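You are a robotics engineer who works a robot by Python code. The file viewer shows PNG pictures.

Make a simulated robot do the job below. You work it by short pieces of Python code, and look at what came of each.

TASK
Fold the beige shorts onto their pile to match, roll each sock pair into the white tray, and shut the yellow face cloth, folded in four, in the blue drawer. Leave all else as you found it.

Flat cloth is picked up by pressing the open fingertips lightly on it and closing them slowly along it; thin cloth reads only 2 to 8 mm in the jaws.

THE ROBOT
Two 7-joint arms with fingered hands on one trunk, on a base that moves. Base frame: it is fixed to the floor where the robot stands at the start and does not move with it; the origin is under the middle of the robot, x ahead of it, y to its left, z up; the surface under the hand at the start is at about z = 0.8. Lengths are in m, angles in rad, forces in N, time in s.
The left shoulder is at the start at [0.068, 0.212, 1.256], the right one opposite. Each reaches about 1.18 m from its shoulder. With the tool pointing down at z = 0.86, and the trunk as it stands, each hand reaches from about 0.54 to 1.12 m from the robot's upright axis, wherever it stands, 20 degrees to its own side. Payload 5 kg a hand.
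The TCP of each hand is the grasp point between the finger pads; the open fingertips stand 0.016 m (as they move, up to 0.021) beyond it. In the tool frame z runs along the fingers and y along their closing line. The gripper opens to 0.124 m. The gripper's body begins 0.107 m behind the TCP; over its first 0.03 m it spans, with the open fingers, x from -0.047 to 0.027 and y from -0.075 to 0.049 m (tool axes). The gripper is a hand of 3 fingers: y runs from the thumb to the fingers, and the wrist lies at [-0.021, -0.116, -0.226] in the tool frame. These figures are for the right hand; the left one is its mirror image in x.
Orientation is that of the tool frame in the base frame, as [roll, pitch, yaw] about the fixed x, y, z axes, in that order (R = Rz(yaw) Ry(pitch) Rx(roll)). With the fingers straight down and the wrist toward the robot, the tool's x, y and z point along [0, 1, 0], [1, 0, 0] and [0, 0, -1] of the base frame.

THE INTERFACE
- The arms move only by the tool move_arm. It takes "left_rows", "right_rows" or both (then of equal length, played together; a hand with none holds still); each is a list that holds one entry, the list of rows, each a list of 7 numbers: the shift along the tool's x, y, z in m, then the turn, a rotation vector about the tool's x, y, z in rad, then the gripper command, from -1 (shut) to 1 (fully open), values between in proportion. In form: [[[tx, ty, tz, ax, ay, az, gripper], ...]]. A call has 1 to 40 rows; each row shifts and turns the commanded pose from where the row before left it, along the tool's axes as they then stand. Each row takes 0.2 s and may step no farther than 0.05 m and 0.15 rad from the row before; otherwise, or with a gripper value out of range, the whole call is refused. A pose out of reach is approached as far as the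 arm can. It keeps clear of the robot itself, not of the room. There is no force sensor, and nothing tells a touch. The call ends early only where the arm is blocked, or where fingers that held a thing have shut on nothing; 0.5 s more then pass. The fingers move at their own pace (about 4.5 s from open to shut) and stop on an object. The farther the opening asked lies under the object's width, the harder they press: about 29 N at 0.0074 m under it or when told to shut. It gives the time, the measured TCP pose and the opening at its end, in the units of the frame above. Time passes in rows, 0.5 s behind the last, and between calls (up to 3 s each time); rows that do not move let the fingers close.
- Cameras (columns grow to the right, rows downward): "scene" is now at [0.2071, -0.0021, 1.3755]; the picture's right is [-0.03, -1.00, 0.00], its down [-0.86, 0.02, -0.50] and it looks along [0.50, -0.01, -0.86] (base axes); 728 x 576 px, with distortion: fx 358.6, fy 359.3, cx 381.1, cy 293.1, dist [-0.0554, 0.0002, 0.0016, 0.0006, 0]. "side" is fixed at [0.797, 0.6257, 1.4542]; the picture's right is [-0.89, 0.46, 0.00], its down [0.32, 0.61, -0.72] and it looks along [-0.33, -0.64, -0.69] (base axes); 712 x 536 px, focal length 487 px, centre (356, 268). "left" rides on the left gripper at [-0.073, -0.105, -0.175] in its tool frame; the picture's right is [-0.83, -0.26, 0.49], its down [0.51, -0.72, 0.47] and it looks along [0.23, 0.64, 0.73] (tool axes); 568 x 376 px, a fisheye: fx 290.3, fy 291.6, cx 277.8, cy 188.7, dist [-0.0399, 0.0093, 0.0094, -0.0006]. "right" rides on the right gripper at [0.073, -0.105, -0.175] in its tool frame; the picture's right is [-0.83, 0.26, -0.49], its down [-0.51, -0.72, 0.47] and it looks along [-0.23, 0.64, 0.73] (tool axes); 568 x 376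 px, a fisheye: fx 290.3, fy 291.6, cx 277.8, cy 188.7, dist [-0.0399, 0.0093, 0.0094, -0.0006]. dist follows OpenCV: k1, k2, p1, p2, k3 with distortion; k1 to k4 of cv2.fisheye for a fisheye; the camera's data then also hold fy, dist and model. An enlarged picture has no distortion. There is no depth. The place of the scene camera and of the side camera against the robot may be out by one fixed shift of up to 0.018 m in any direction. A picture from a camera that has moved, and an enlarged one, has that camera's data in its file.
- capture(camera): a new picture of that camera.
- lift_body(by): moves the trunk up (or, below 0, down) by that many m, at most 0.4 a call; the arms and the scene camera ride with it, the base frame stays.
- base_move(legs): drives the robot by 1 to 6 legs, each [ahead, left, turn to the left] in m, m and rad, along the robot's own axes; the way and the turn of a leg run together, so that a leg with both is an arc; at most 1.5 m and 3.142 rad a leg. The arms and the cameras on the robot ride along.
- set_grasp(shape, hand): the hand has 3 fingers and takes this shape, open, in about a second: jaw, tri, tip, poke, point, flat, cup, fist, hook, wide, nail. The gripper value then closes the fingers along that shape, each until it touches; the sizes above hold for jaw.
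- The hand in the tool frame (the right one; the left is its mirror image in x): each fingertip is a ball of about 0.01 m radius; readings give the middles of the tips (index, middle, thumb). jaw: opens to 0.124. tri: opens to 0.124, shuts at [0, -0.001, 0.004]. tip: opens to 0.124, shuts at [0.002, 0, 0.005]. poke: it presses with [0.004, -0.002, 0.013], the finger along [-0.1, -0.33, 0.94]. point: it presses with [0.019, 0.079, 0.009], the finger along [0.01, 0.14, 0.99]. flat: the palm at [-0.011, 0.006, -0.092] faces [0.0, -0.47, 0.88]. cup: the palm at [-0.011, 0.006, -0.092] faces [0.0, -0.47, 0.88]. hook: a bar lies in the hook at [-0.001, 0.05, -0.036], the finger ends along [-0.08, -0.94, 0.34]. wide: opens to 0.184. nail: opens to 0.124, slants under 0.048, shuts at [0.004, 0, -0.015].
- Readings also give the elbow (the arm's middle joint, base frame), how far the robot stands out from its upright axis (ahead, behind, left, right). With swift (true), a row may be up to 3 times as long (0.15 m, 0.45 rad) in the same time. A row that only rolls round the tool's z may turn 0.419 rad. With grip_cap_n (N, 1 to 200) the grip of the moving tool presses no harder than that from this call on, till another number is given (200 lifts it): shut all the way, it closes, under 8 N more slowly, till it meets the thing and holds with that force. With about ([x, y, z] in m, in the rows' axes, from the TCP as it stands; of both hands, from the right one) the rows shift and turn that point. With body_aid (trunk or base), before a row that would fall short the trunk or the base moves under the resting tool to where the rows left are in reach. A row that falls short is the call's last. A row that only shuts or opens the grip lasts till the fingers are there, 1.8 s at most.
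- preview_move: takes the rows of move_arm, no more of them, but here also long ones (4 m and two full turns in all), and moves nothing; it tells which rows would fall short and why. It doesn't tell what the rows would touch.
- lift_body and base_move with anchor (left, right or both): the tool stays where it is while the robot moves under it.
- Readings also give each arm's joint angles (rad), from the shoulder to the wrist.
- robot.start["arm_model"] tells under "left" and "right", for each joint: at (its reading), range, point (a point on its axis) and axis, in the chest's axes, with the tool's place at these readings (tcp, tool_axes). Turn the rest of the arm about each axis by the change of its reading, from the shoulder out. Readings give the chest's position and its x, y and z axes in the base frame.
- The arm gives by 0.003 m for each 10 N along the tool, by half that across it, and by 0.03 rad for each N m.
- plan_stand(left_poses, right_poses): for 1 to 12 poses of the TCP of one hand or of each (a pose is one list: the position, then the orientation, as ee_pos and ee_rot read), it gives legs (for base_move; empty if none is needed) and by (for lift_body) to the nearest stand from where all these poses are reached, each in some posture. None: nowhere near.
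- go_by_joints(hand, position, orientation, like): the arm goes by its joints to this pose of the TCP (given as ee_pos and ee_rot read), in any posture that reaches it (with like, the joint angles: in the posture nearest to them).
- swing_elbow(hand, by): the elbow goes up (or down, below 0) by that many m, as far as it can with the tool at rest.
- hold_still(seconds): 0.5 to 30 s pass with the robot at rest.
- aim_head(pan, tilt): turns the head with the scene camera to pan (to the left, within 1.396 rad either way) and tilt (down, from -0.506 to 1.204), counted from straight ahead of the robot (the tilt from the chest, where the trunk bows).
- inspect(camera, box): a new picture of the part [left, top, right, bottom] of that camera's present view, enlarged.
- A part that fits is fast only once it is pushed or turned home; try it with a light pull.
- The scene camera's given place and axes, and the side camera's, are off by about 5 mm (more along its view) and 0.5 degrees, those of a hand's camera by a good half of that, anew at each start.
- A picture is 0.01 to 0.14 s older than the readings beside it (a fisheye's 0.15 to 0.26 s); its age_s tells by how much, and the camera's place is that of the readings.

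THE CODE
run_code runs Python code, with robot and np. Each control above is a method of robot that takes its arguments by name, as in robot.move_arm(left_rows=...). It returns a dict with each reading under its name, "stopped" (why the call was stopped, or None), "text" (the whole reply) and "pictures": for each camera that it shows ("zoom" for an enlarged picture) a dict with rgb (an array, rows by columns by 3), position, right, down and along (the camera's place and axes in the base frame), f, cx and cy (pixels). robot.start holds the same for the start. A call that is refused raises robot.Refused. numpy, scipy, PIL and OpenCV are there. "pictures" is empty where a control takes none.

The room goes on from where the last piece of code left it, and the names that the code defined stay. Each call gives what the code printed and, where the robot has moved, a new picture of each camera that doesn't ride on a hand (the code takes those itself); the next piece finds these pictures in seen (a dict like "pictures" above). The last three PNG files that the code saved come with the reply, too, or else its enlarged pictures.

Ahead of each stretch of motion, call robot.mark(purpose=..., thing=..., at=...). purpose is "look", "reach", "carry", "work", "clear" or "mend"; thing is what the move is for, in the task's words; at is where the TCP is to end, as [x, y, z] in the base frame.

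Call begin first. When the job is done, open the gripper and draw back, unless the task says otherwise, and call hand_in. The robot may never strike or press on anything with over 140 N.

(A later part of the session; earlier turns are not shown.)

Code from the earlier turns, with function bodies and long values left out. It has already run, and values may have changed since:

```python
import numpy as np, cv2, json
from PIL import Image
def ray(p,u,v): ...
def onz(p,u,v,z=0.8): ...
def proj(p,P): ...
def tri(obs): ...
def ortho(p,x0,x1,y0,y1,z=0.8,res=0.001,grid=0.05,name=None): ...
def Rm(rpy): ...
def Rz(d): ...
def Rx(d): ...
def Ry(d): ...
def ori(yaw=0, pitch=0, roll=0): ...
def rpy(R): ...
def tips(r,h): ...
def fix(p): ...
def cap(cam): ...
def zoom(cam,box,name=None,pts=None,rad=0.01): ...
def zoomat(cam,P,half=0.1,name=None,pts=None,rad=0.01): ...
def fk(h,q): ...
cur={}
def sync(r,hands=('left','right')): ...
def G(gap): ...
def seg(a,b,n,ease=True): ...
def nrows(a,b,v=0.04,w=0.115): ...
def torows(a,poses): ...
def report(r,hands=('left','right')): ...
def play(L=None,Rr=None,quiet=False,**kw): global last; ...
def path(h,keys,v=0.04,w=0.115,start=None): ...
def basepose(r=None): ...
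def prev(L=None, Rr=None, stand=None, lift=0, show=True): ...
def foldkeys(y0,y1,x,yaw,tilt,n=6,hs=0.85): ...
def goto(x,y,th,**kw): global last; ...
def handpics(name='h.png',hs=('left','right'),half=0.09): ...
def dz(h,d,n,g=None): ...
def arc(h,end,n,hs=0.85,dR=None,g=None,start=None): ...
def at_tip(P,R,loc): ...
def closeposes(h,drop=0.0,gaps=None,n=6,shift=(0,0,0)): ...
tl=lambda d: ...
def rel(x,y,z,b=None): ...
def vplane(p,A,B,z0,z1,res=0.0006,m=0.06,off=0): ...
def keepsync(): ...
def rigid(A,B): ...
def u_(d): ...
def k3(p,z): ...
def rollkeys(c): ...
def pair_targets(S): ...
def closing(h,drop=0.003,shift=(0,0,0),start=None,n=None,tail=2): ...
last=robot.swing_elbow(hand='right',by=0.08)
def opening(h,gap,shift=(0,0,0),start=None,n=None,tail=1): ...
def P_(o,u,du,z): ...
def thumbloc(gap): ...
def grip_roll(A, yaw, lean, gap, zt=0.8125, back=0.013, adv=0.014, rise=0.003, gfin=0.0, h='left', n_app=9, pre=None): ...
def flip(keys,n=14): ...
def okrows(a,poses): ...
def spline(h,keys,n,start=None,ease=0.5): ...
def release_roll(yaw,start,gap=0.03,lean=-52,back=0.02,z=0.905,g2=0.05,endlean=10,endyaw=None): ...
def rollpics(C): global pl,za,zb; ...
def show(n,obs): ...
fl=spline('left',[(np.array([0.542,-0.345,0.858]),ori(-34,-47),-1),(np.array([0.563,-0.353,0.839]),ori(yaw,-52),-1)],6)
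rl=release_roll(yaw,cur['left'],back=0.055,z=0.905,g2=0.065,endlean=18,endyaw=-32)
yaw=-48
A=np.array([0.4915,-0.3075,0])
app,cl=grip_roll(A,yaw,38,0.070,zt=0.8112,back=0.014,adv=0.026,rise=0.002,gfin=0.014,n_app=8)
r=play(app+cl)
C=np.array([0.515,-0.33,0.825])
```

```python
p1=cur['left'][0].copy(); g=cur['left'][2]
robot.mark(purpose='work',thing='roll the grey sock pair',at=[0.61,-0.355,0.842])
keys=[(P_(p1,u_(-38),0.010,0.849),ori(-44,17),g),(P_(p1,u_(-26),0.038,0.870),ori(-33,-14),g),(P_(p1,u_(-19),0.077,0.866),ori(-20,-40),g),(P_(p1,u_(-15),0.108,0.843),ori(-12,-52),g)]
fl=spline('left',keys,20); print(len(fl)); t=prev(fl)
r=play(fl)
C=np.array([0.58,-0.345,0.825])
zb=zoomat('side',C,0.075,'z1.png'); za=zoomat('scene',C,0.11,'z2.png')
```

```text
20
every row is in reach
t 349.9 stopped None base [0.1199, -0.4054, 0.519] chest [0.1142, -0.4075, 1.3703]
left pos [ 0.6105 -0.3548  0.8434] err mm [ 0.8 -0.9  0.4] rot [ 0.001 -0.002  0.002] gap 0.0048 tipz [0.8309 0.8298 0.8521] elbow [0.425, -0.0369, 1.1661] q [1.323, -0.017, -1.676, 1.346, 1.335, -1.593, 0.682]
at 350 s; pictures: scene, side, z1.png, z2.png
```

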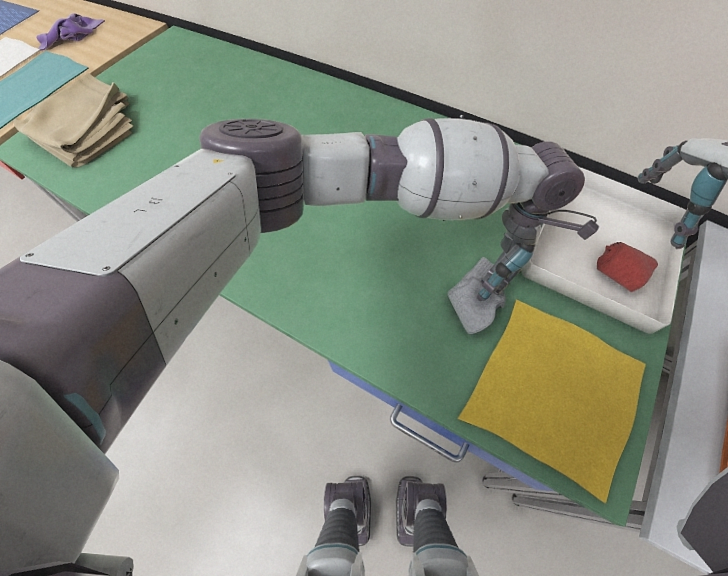

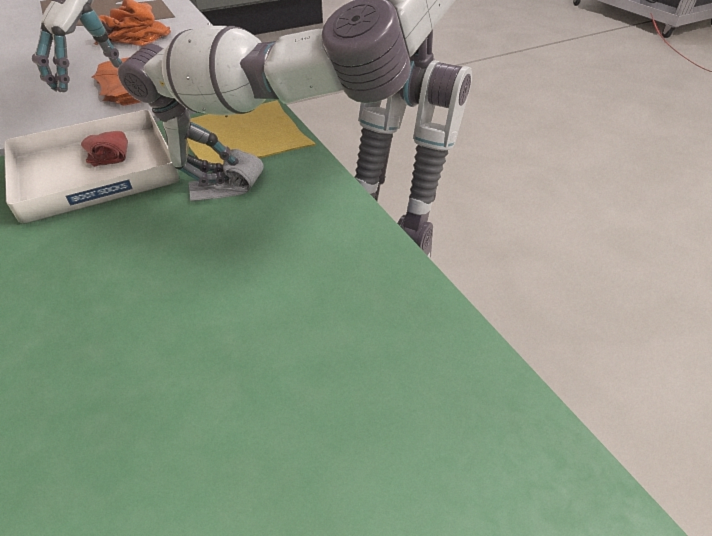

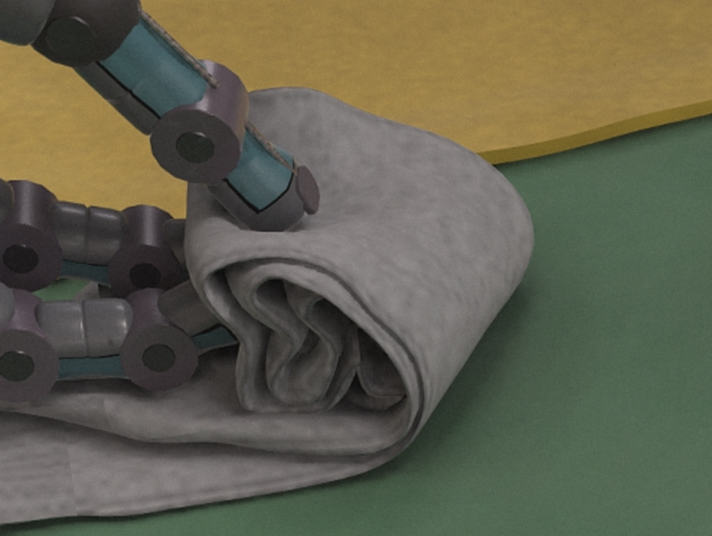

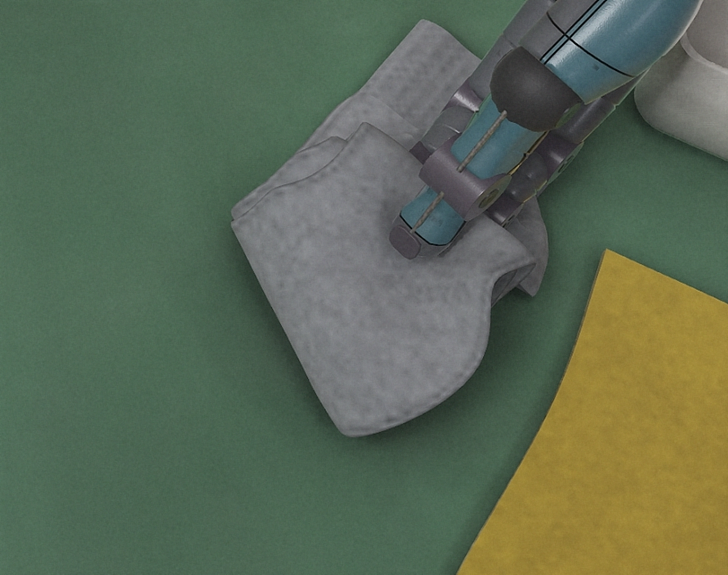

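```python
yaw=-12; u=u_(yaw)
def release2(yaw,extra=0.012,adv=0.012,zend=0.843,g0=0.008,g1=0.04,back=0.05,endyaw=None,g2=0.07,zup=0.91):
    u=u_(yaw); L=[]; c=cur['left']; T0=c[0]+c[1]@thumbloc(g0)
    for i in range(2): L.append([c[0]+extra/2*(i+1)*u,c[1],c[2]])
    T0=T0+extra*u; n=8
    for i in range(n):
        s=(i+1)/n; R=ori(yaw,-52+36*s); g=g0+(g1-g0)*s
        L.append([T0+adv*s*u+[0,0,(zend-T0[2])*s*s]-R@thumbloc(g),R,G(max(0.013,g))])
    print('finger z',[round(float((p[0]+p[1]@np.array([0,(p[2]+1)/4*0.124+0.0105,0.0045]))[2]),3) for p in L])
    e_=L[-1]
    L+=spline('left',[(e_[0]+0.006*u+[0,0,0.04],ori(yaw,-6),G(g1+0.012)),(P_(e_[0],u,-back,zup),ori(yaw if endyaw is None else endyaw,18),G(g2))],8,start=e_)
    return L
L=release2(yaw,extra=0.012,adv=0.010,zend=0.846,back=0.06,endyaw=-20,zup=0.915)
prev(L); r=play(L)
C=np.array([0.60,-0.35,0.82]); rollpics(C)
```

```text
finger z [0.829, 0.829, 0.827, 0.826, 0.825, 0.825, 0.825, 0.826, 0.827, 0.829]
every row is in reach
t 354.1 stopped None base [0.1199, -0.4054, 0.519] chest [0.1148, -0.4075, 1.3701]
left pos [ 0.5912 -0.3502  0.915 ] err mm [ 0.9 -0.4 -0. ] rot [-0.001 -0.005 -0.002] gap 0.0676 tipz [0.9246 0.924  0.897 ] elbow [0.2461, 0.1349, 1.1191] q [1.161, 0.49, -1.688, 2.183, 0.084, -0.997, 1.122]
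at 354 s; pictures: scene, side, z2.png, o.png
```

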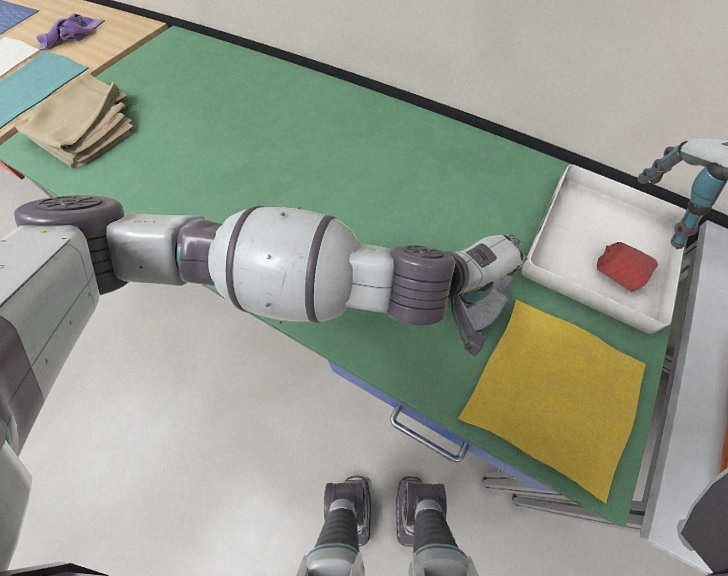

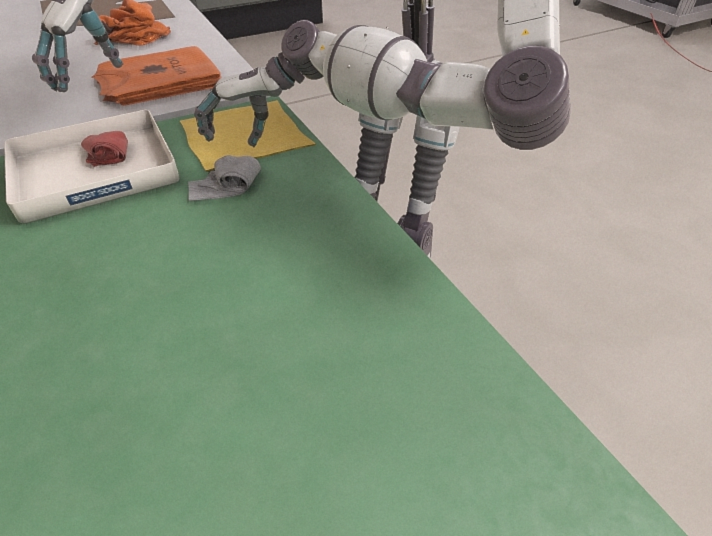

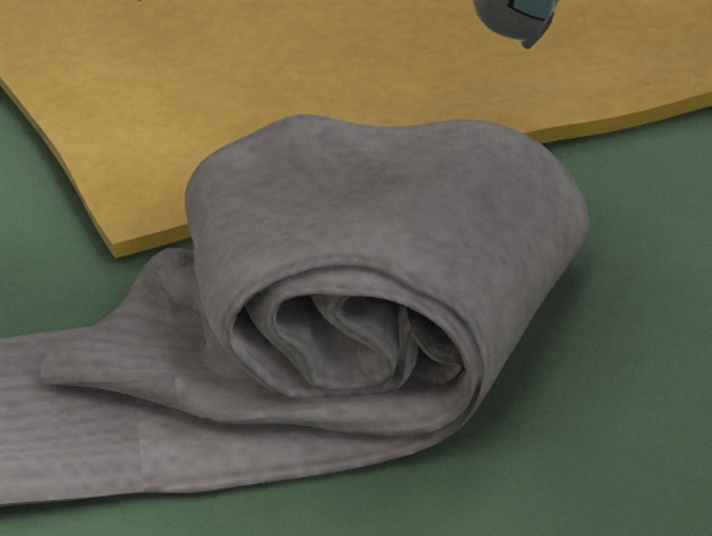

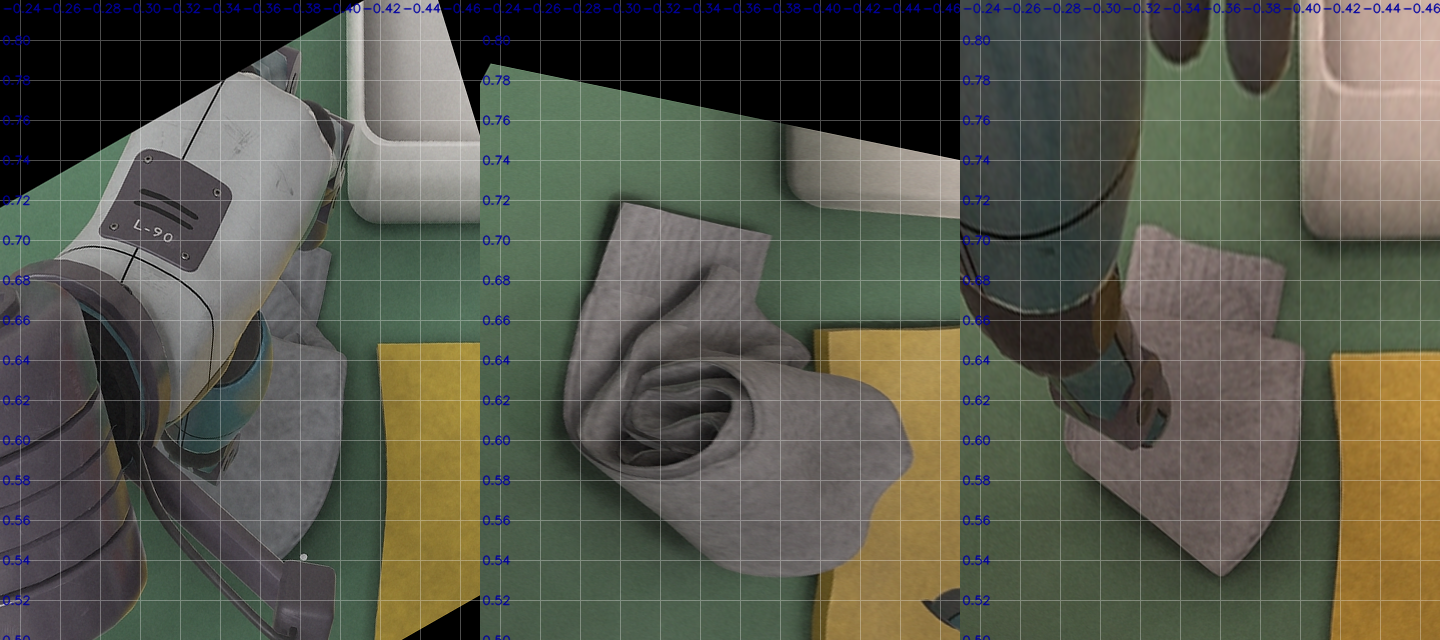

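```python
yaw=-26; A=np.array([0.5625,-0.3295,0])
app,cl=grip_roll(A,yaw,38,0.078,zt=0.8112,back=0.014,adv=0.028,rise=0.002,gfin=0.015,n_app=8)
cl.append([cl[-1][0],cl[-1][1],G(0.009)])
prev(app+cl)
robot.mark(purpose='work',thing='roll the grey sock pair',at=[0.69,-0.347,0.845])
r=play(app+cl)
print(tips(r,'left'))
C=np.array([0.6,-0.345,0.825])
zb=zoomat('side',C,0.07,'z1.png'); handpics('h.png',('left',))
```

```text
every row is in reach
t 359.0 stopped None base [0.1199, -0.4054, 0.519] chest [0.1146, -0.4071, 1.3697]
left pos [ 0.5845 -0.3427  0.8285] err mm [ 0.  -0.3  0.7] rot [-0.001 -0.001  0.003] gap 0.012 tipz [0.8339 0.8339 0.8192] elbow [0.1079, 0.1098, 1.021] q [0.764, 0.602, -1.529, 1.99, -0.642, -0.476, 1.347]
[[ 0.5944 -0.358   0.8339]
 [ 0.6051 -0.3345  0.8339]
 [ 0.5764 -0.3411  0.8192]]
at 359 s; pictures: scene, side, z1.png, h.png
```

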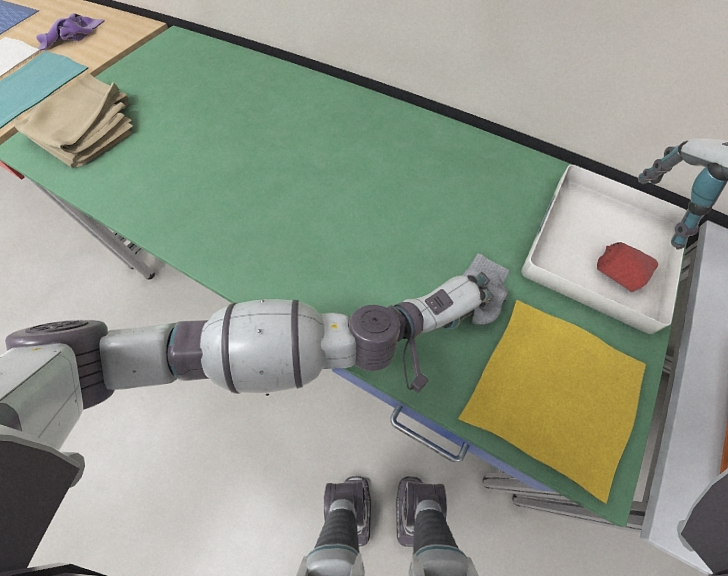

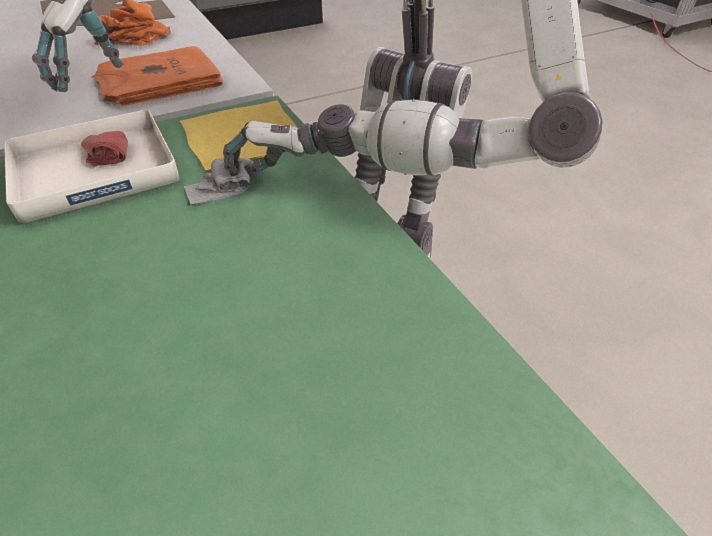

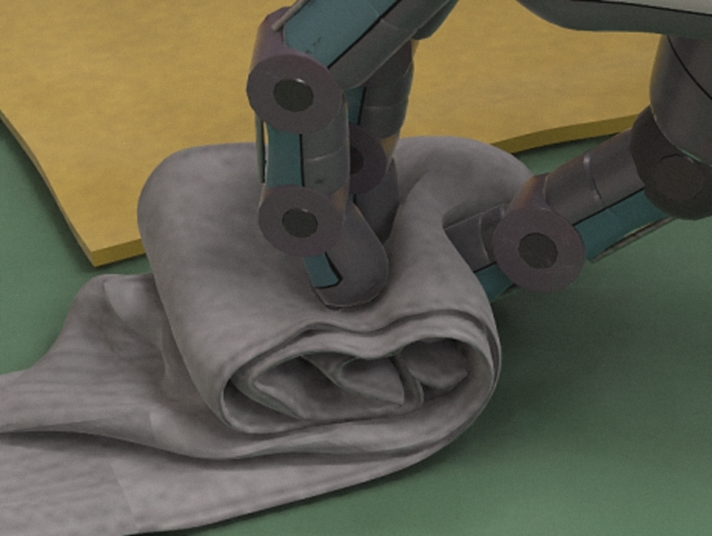

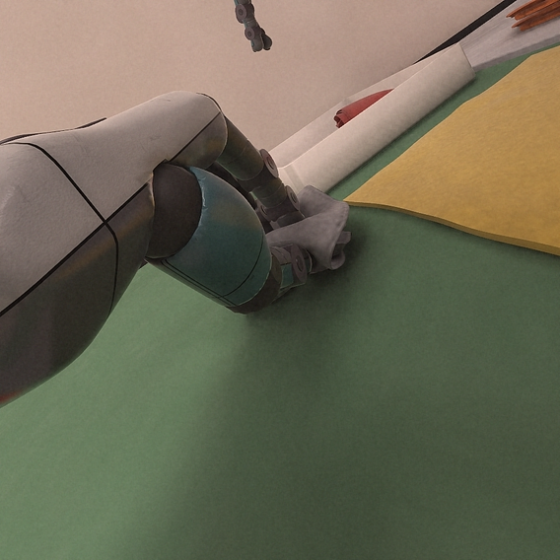

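```python
p1=cur['left'][0].copy(); g=cur['left'][2]
keys=[(P_(p1,u_(-18),0.012,0.852),ori(-23,17),g),(P_(p1,u_(-9),0.042,0.874),ori(-15,-14),g),(P_(p1,u_(-3),0.082,0.870),ori(-6,-40),g),(P_(p1,u_(0),0.116,0.848),ori(0,-52),g)]
fl=spline('left',keys,20); print(len(fl)); t=prev(fl)
if t.startswith('every'): r=play(fl)
C=np.array([0.67,-0.345,0.825])
zb=zoomat('side',C,0.075,'z1.png'); za=zoomat('scene',C,0.11,'z2.png')
```

```text
20
every row is in reach
t 363.8 stopped None base [0.1199, -0.4054, 0.519] chest [0.1143, -0.4078, 1.3704]
left pos [ 0.7011 -0.3429  0.8474] err mm [ 0.6 -0.5 -0.6] rot [ 0.001  0.    -0.002] gap 0.0052 tipz [0.8331 0.8334 0.8575] elbow [0.4479, -0.0832, 1.18] q [1.342, -0.126, -1.62, 1.012, 1.382, -1.574, 0.648]
at 364 s; pictures: scene, side, z1.png, z2.png
```

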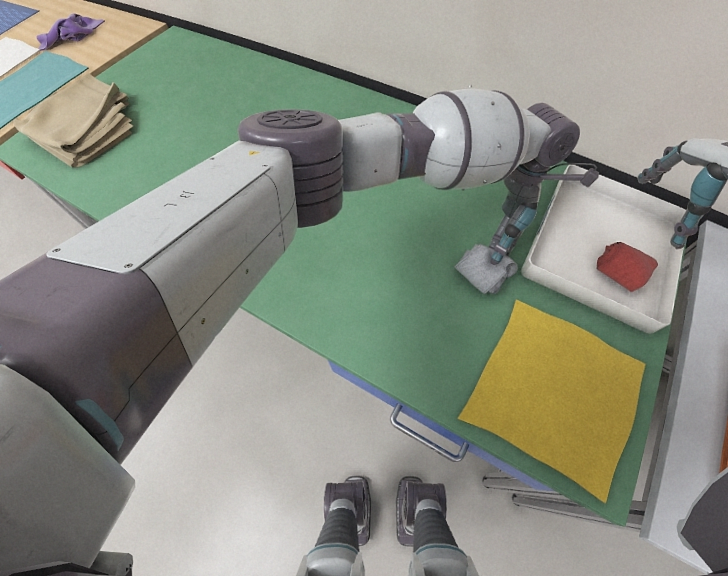

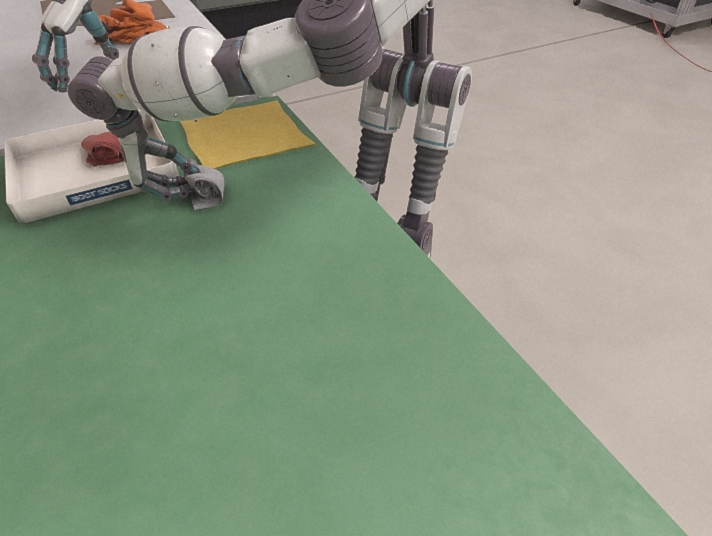

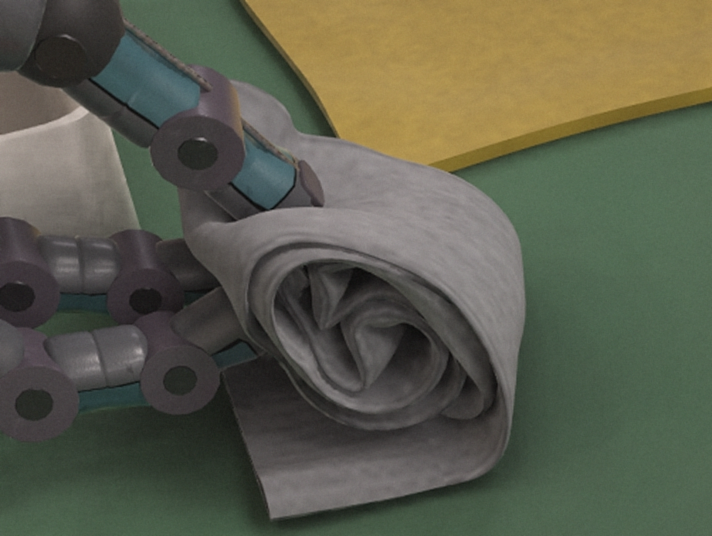

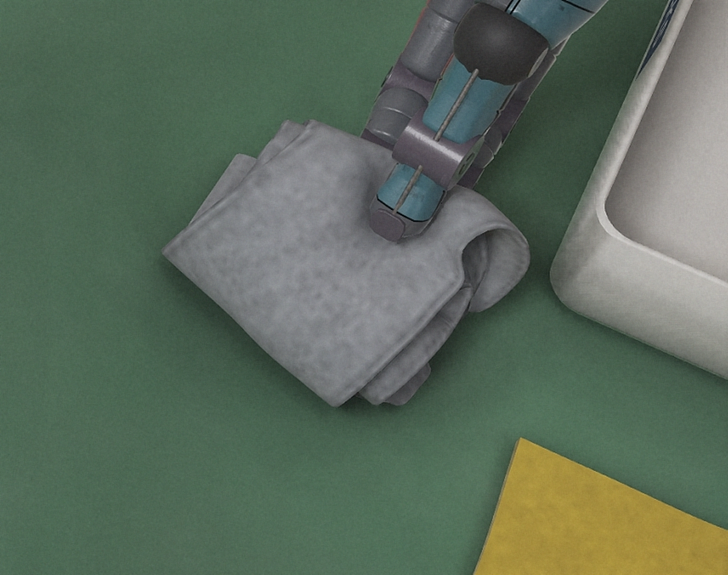

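```python
yaw=0
L=release2(yaw,extra=0.010,adv=0.008,zend=0.851)[:10]
e_=L[-1]
L+=spline('left',[(e_[0]+[0.008,0.004,0.045],ori(0,-8),G(0.055)),(np.array([0.67,-0.24,0.97]),ori(0,5),G(0.07)),(np.array([0.58,-0.03,0.99]),ori(10,8),G(0.07))],14,start=e_)
Rr=[cur['right']]*16+spline('right',[(np.array([0.76,-0.47,1.0]),ori(12,6),1),(np.array([0.70,-0.385,0.97]),ori(-3,8),1)],8)
print(len(L),len(Rr))
t=prev(L,Rr)
robot.mark(purpose='clear',thing='grey sock roll',at=[0.58,-0.03,0.99])
if t.startswith('every'): r=play(L,Rr)
C=np.array([0.68,-0.345,0.825])
zb=zoomat('side',C,0.075,'z2.png'); za=zoomat('scene',C,0.13); pr=zoomat('right',C,0.12); zb2=zoomat('side',C,0.13)
Image.fromarray(np.hstack([ortho(p,C[0]-0.1,C[0]+0.14,C[1]-0.12,C[1]+0.12,z=0.825,res=0.0005,grid=0.02) for p in (za,zb2,pr)])).save('o.png')
```

```text
finger z [0.833, 0.833, 0.832, 0.831, 0.83, 0.83, 0.83, 0.831, 0.832, 0.834]
24 24
every row is in reach
t 369.2 stopped None base [0.1199, -0.4054, 0.519] chest [0.1146, -0.4082, 1.3703]
left pos [ 0.5803 -0.0306  0.9894] err mm [ 0.3 -0.6 -0.6] rot [ 0.    -0.002 -0.001] gap 0.0684 tipz [0.991  0.9904 0.9801] elbow [0.101, 0.2511, 1.272] q [1.447, 0.944, -1.649, 2.22, 0.494, -1.044, 1.222]
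right pos [ 0.7004 -0.3858  0.9693] err mm [ 0.4 -0.8 -0.7] rot [-0.    -0.002 -0.003] gap 0.118 tipz [0.9745 0.9746 0.957 ] elbow [0.526, -0.829, 1.0749] q [0.508, 0.892, -0.688, 2.374, 0.124, -1.81, 1.41]
at 369 s; pictures: scene, side, z2.png, o.png
```

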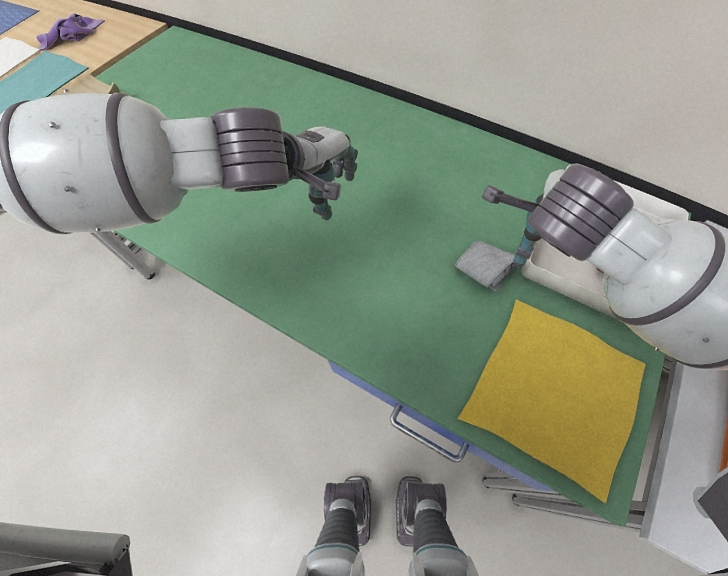

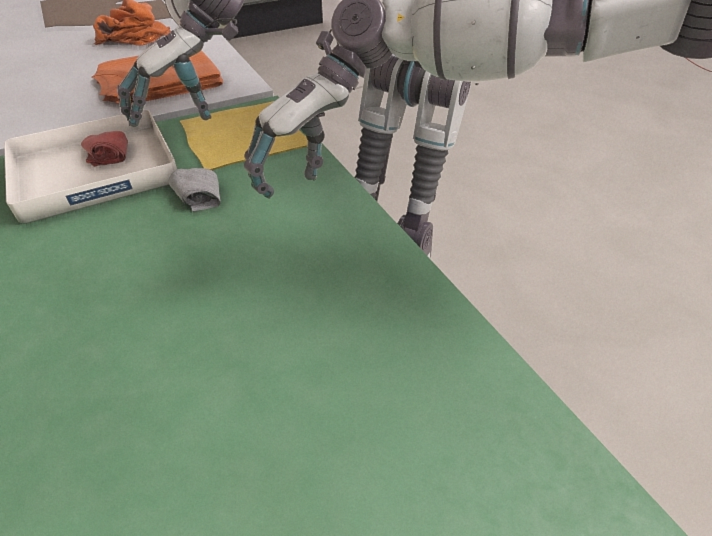

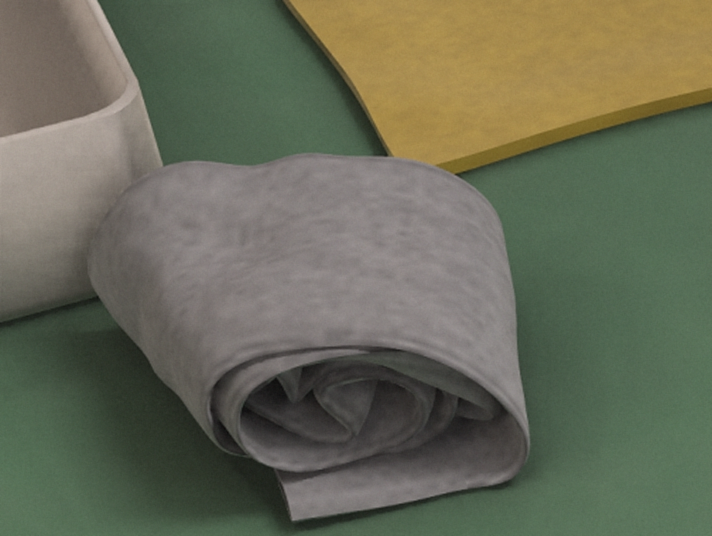

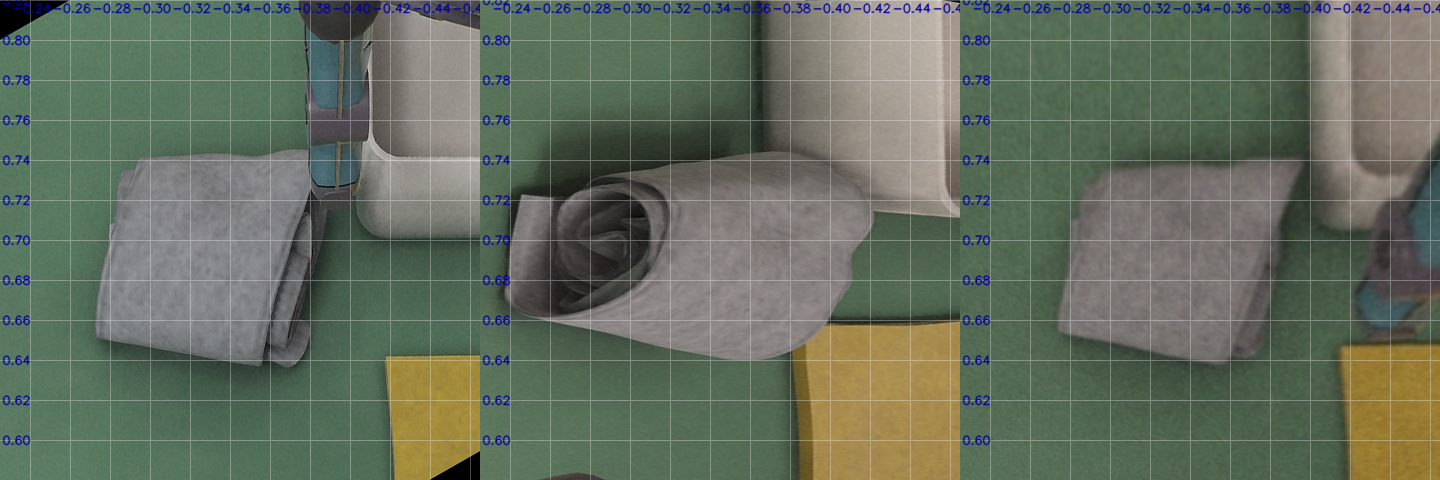

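```python
pg=np.array([0.692,-0.327,0.8255]); Rg=ori(-5,8)
app=spline('right',[(pg+[0,-0.008,0.075],Rg,1),(pg,Rg,1)],10)
n=17; cl=[[pg+[0,0,-0.0*s],Rg,G(0.118+(0.022-0.118)*min(1,(i+1)/n))] for i in range(n+1) for s in [0]]
t=prev(None,app+cl)
robot.mark(purpose='reach',thing='grey sock roll',at=[float(x) for x in pg])
r=play(None,app+cl)
C=np.array([0.69,-0.335,0.83])
zb=zoomat('side',C,0.075,'z1.png'); handpics('h.png',('right',))
```

```text
every row is in reach
t 379.5 stopped None base [0.1199, -0.4054, 0.519] chest [0.1143, -0.4074, 1.3701]
right pos [ 0.6916 -0.3281  0.8251] err mm [-0.4 -1.1 -0.4] rot [-0.    -0.004  0.003] gap 0.0212 tipz [0.8241 0.8243 0.8203] elbow [0.4921, -0.777, 1.0099] q [0.456, 0.723, -0.862, 2.114, -0.119, -1.662, 1.504]
at 380 s; pictures: scene, side, z1.png, h.png
```

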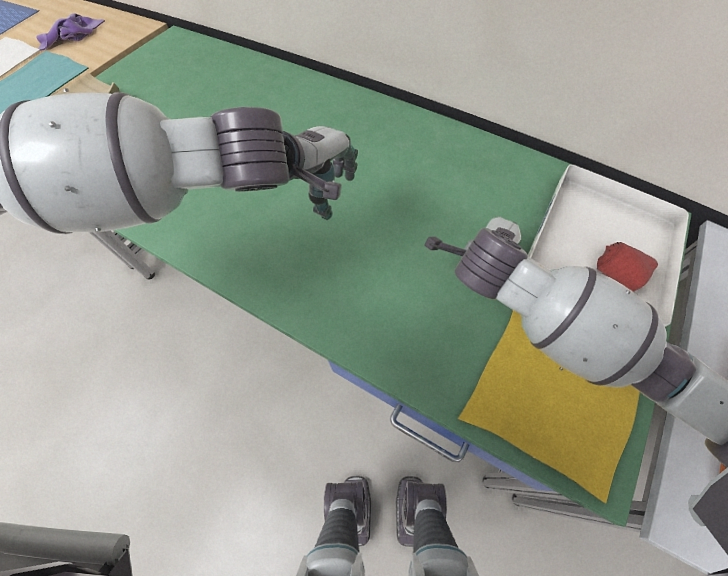

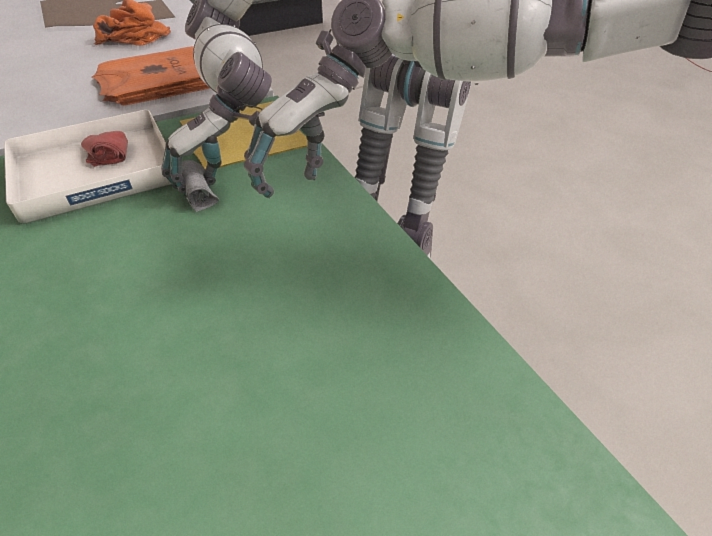

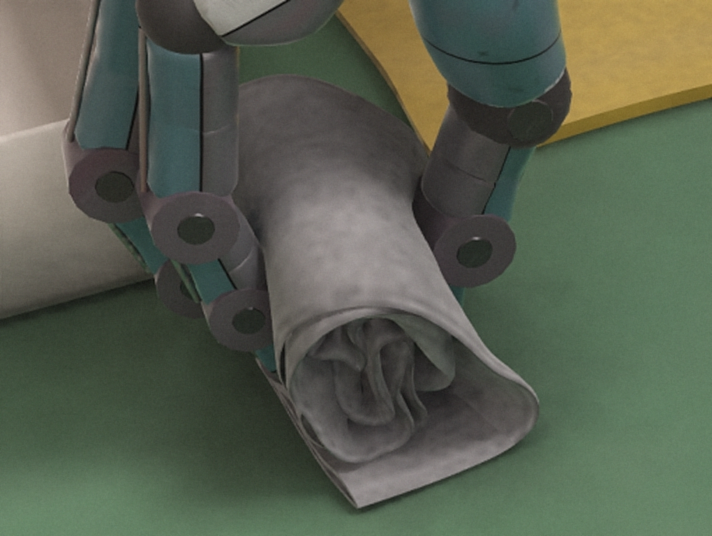

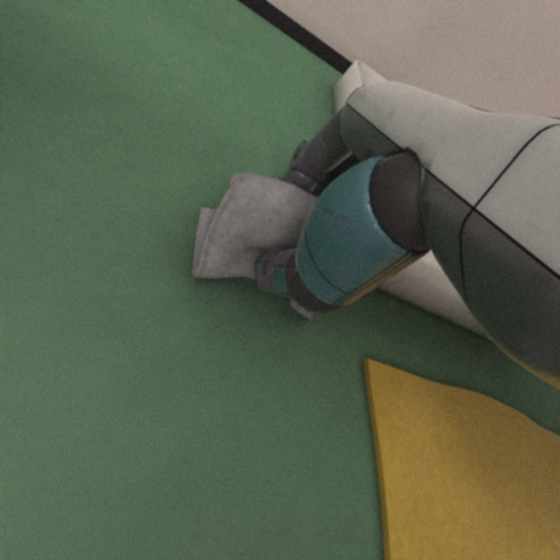

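```python
g=G(0.016)
robot.mark(purpose='carry',thing='grey sock roll into the white tray',at=[0.858,-0.488,0.83])
Rr=[[pg,Rg,g]]*1
Rr+=spline('right',[(pg+[0.002,0,0.06],ori(-5,4),g),(np.array([0.735,-0.365,0.965]),ori(-3,-8),g),(np.array([0.85,-0.465,0.972]),ori(0,-26),g),(np.array([0.93,-0.488,0.925]),ori(0,-38),g)],22,start=Rr[-1])
R2=spline('right',[(np.array([0.925,-0.488,0.885]),ori(0,-42),g),(np.array([0.885,-0.488,0.856]),ori(0,-45),g),(np.array([0.855,-0.488,0.843]),ori(0,-46),g)],9,start=Rr[-1])
t=prev(None,Rr+R2)
if t.startswith('every'): r=play(None,Rr)
C=np.array([0.92,-0.488,0.88])
zb=zoomat('side',C,0.11,'z1.png'); handpics('h.png',('right',),half=0.12)
```

```text
every row is in reach
t 385.1 stopped None base [0.1199, -0.4054, 0.519] chest [0.1141, -0.4077, 1.3706]
right pos [ 0.9298 -0.4883  0.9243] err mm [-0.2 -0.3 -0.7] rot [ 0.001 -0.002 -0.003] gap 0.0172 tipz [0.9094 0.909  0.9315] elbow [0.61, -0.753, 1.1199] q [0.855, 0.806, -0.468, 1.328, 0.932, -1.752, 0.654]
at 386 s; pictures: scene, side, z1.png, h.png
```

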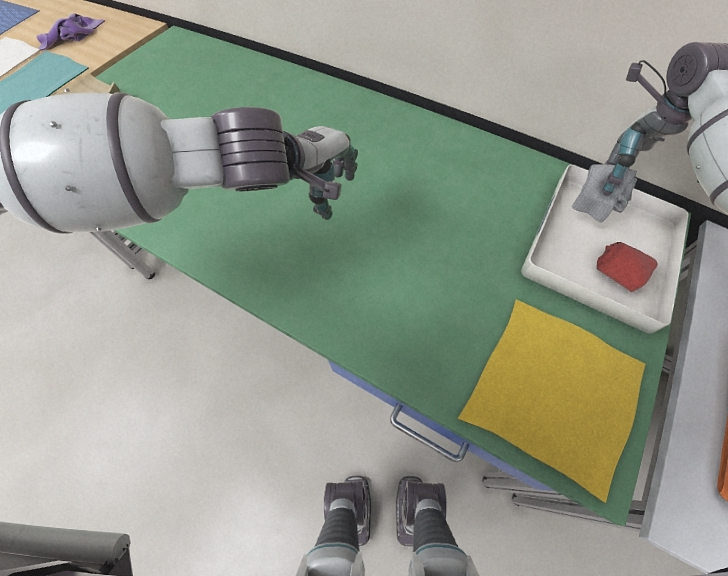

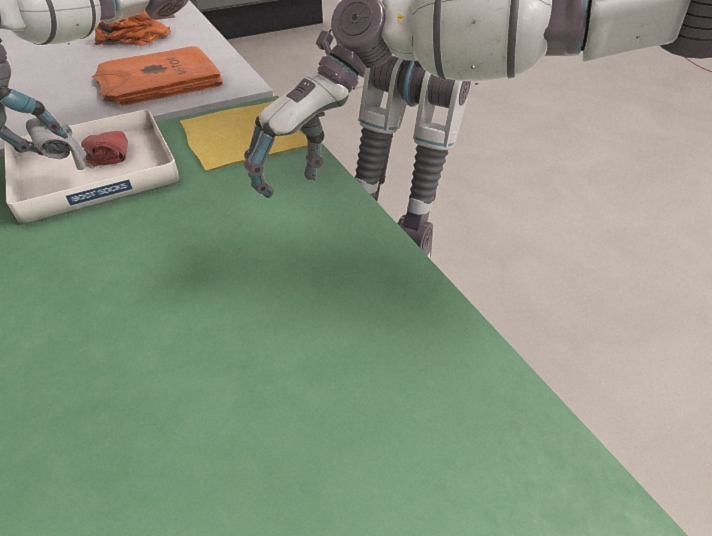

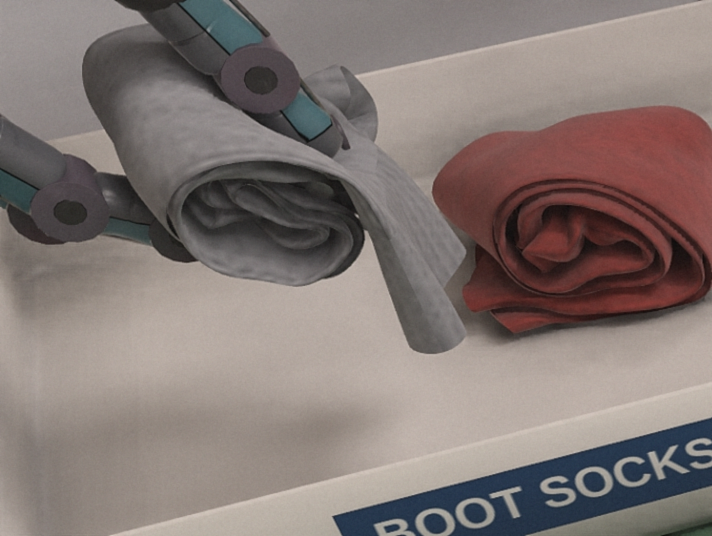

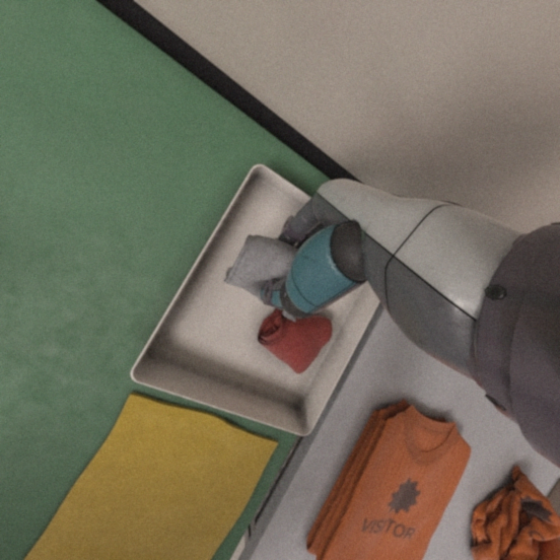

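```python
C=np.array([0.91,-0.488,0.90])
zb=zoomat('side',C,0.09,'z1.png'); za=zoomat('scene',C,0.10,'z2.png'); pr=zoomat('right',C,0.07,'z3.png')
```

```text
at 386 s; pictures: z1.png, z2.png, z3.png
```

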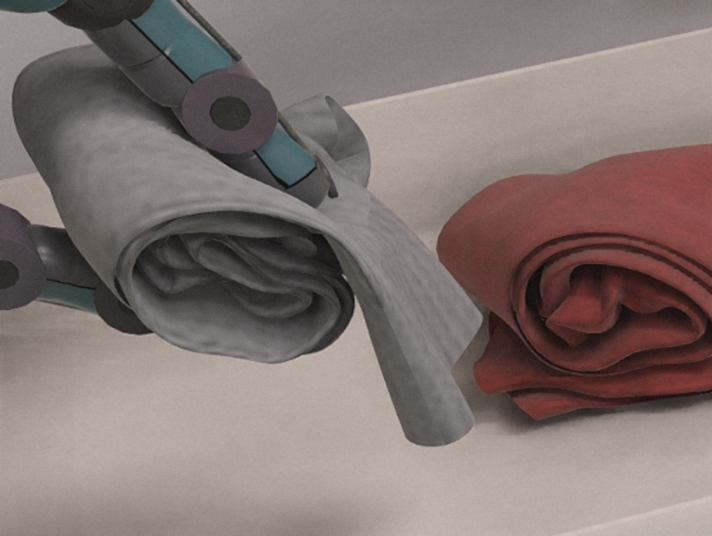

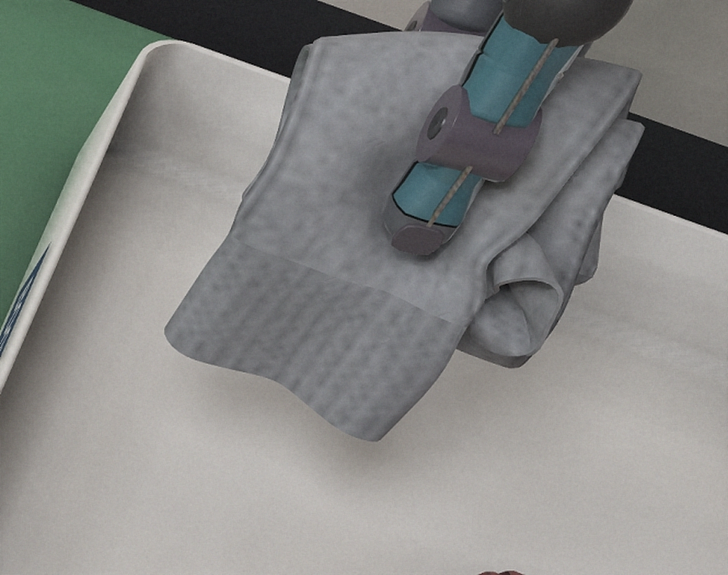

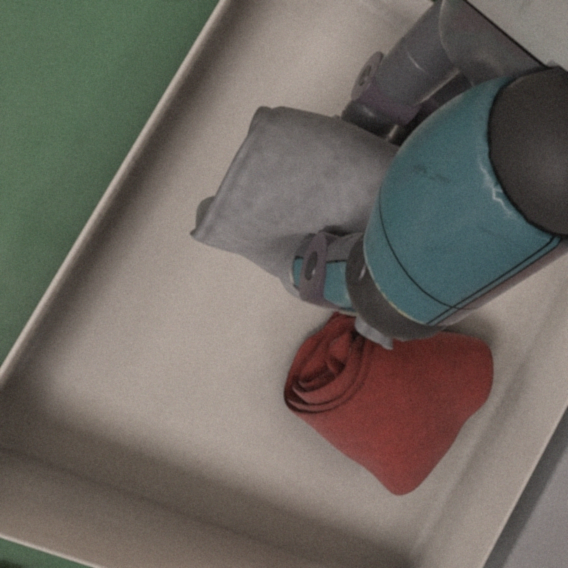

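```python
print(tri([(za,166,335),(zb,440,445)])); print(tri([(za,378,440),(zb,482,318)])); print(tri([(za,232,232),(zb,382,305)]))
print(tips(last,'right'))
```

```text
(array([ 0.9046, -0.4461,  0.8646]), [0.0007811420840645475, 0.0007811420840645027])
(array([ 0.8883, -0.5153,  0.867 ]), [0.0024442394194186803, 0.002444239419418505])
(array([ 0.9036, -0.4437,  0.9112]), [0.00018448961421145175, 0.0001844896142111357])
[[ 0.941  -0.48    0.9094]
 [ 0.9432 -0.5041  0.909 ]
 [ 0.9153 -0.4889  0.9315]]
at 386 s; pictures: none, as the robot has not moved
```

```python
g=cur['right'][2]
R2=spline('right',[(np.array([0.938,-0.486,0.900]),ori(0,-14),g),(np.array([0.928,-0.486,0.874]),ori(0,0),g),(np.array([0.893,-0.486,0.845]),ori(0,-2),g),(np.array([0.860,-0.486,0.8315]),ori(0,-4),g)],17)
t=prev(None,R2)
if t.startswith('every'): r=play(None,R2)
C=np.array([0.86,-0.488,0.83])
zb=zoomat('side',C,0.09,'z1.png'); za=zoomat('scene',C,0.12,'z2.png'); handpics('h.png',('right',),half=0.1)
```

```text
every row is in reach
t 389.5 stopped None base [0.1199, -0.4054, 0.519] chest [0.1147, -0.407, 1.3694]
right pos [ 0.8601 -0.4873  0.8319] err mm [ 0.1 -1.3  0.4] rot [-0.    -0.003 -0.002] gap 0.0172 tipz [0.8257 0.8258 0.8298] elbow [0.499, -0.866, 1.083] q [0.37, 0.941, -0.436, 1.861, 0.419, -1.281, 1.082]
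at 390 s; pictures: scene, side, z1.png, z2.png, h.png
```

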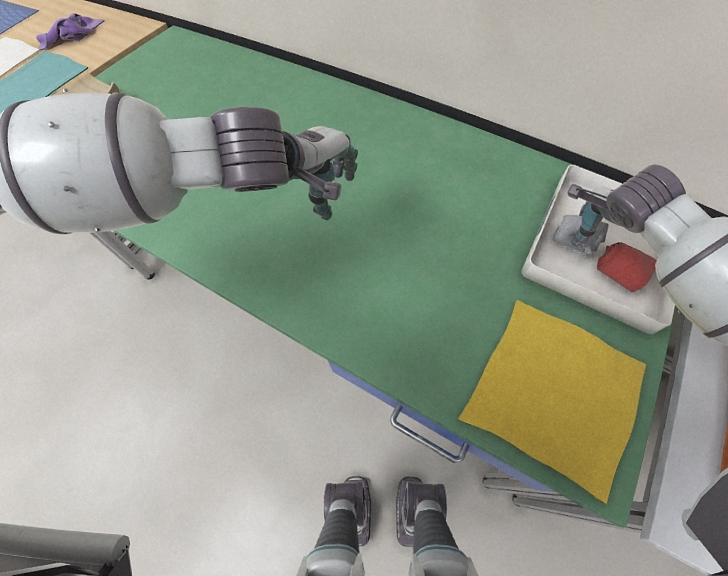

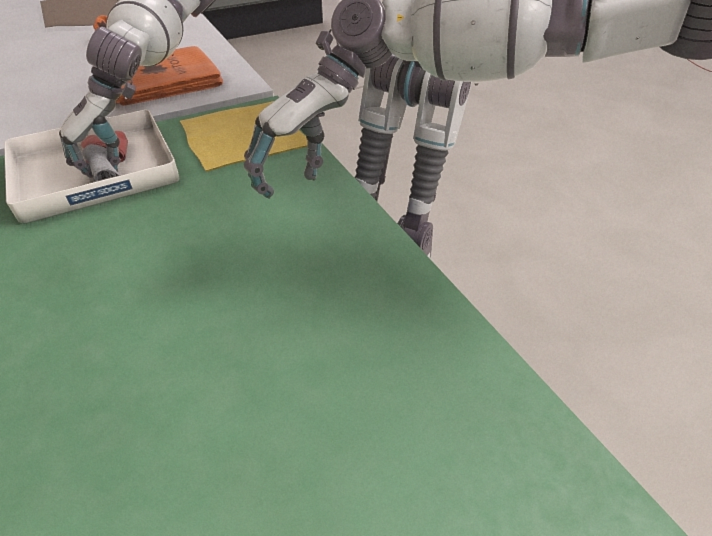

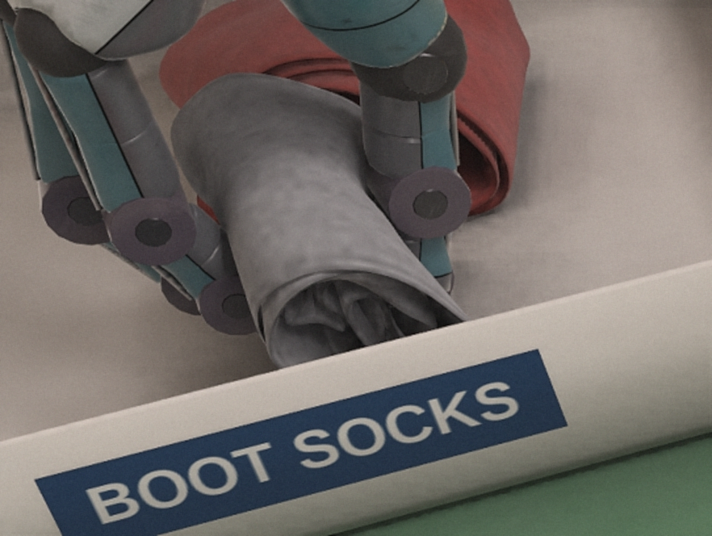

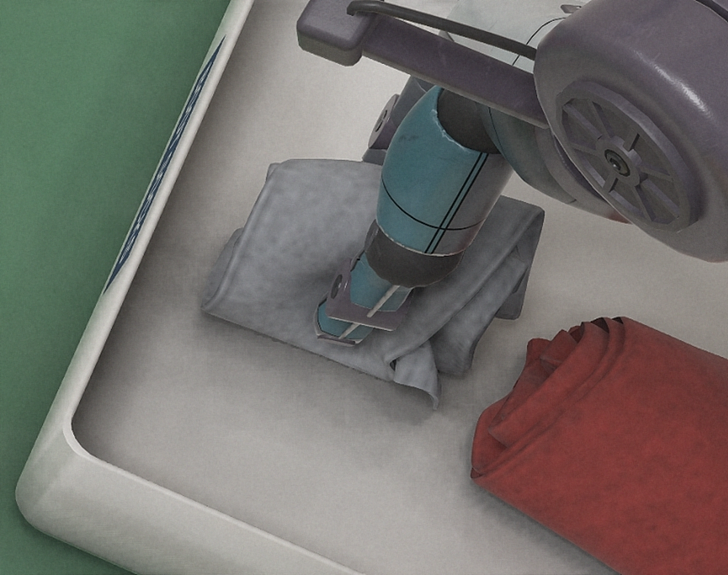

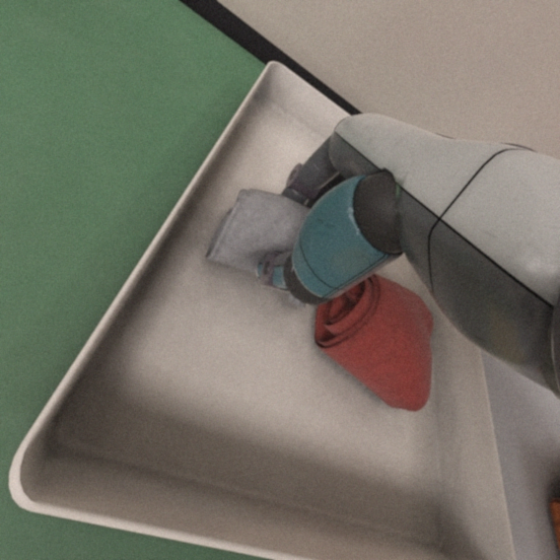

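```python
robot.mark(purpose='clear',thing='grey sock roll',at=[0.80,-0.53,1.0])
c=cur['right']; n=14
Rr=[[c[0]+[0,0,0.004*(i+1)/n],c[1],G(0.016+(0.095-0.016)*(i+1)/n)] for i in range(n)]
Rr+=spline('right',[(Rr[-1][0]+[0,0,0.05],ori(0,-2),G(0.108)),(np.array([0.80,-0.54,1.0]),ori(10,4),G(0.108))],9,start=Rr[-1])
t=prev(None,Rr)
if t.startswith('every'): r=play(None,Rr)
C=np.array([0.86,-0.54,0.83])
zb=zoomat('side',C,0.10,'z1.png'); za=zoomat('scene',C,0.16,'z2.png'); pr=zoomat('right',C,0.13,'z3.png')
print(last['text'])
```

```text
every row is in reach
t 398.6 stopped None base [0.1199, -0.4054, 0.519] chest [0.1144, -0.4074, 1.3702]
right pos [ 0.7998 -0.541   1.0005] err mm [-0.2 -1.   0.5] rot [0.003 0.003 0.004] gap 0.1092 tipz [0.9999 1.     0.9918] elbow [0.4881, -0.9819, 1.287] q [-0.01, 1.422, -0.103, 2.248, 0.597, -1.121, 1.236]
t: 398.6
left_ee_pos: [0.5804, -0.0301, 0.9897]
left_ee_rot: [3.0, 0.0, 1.744]
left_finger_gap: 0.0684
left_shape: jaw
left_fingertips: [[-0.0098, 0.0444, 0.0047], [0.0155, 0.0452, 0.0054], [-0.0003, -0.0454, 0.0029]]
left_joint angles: [1.449, 0.942, -1.649, 2.218, 0.496, -1.044, 1.222]
left_elbow: [0.102, 0.251, 1.2719]
right_ee_pos: [0.7998, -0.541, 1.0005]
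right_ee_rot: [3.074, -0.003, 1.749]
right_finger_gap: 0.1092
right_shape: jaw
right_fingertips: [[0.0095, 0.0625, 0.0049], [-0.0165, 0.0627, 0.0047], [0.0003, -0.0647, 0.0043]]
right_joint angles: [-0.01, 1.422, -0.103, 2.248, 0.597, -1.121, 1.236]
right_elbow: [0.4881, -0.9819, 1.287]
right joints allow a turn about the tool's z of: [1.745, -6.283]
trunk travel left (down, up): [-0.549, 0.014]
robot x, y, heading: [0.1199, -0.4054, 0.519]
stands out: [0.67, 0.26, 0.66, 0.77]
chest position: [0.1144, -0.4074, 1.3702]
chest axes: [[0.8552, 0.4872, -0.1767], [-0.495, 0.8689, 0.0], [0.1535, 0.0875, 0.9843]]
head pan, tilt: [0.0, 1.098]
at 399 s; pictures: scene, side, z1.png, z2.png, z3.png
```

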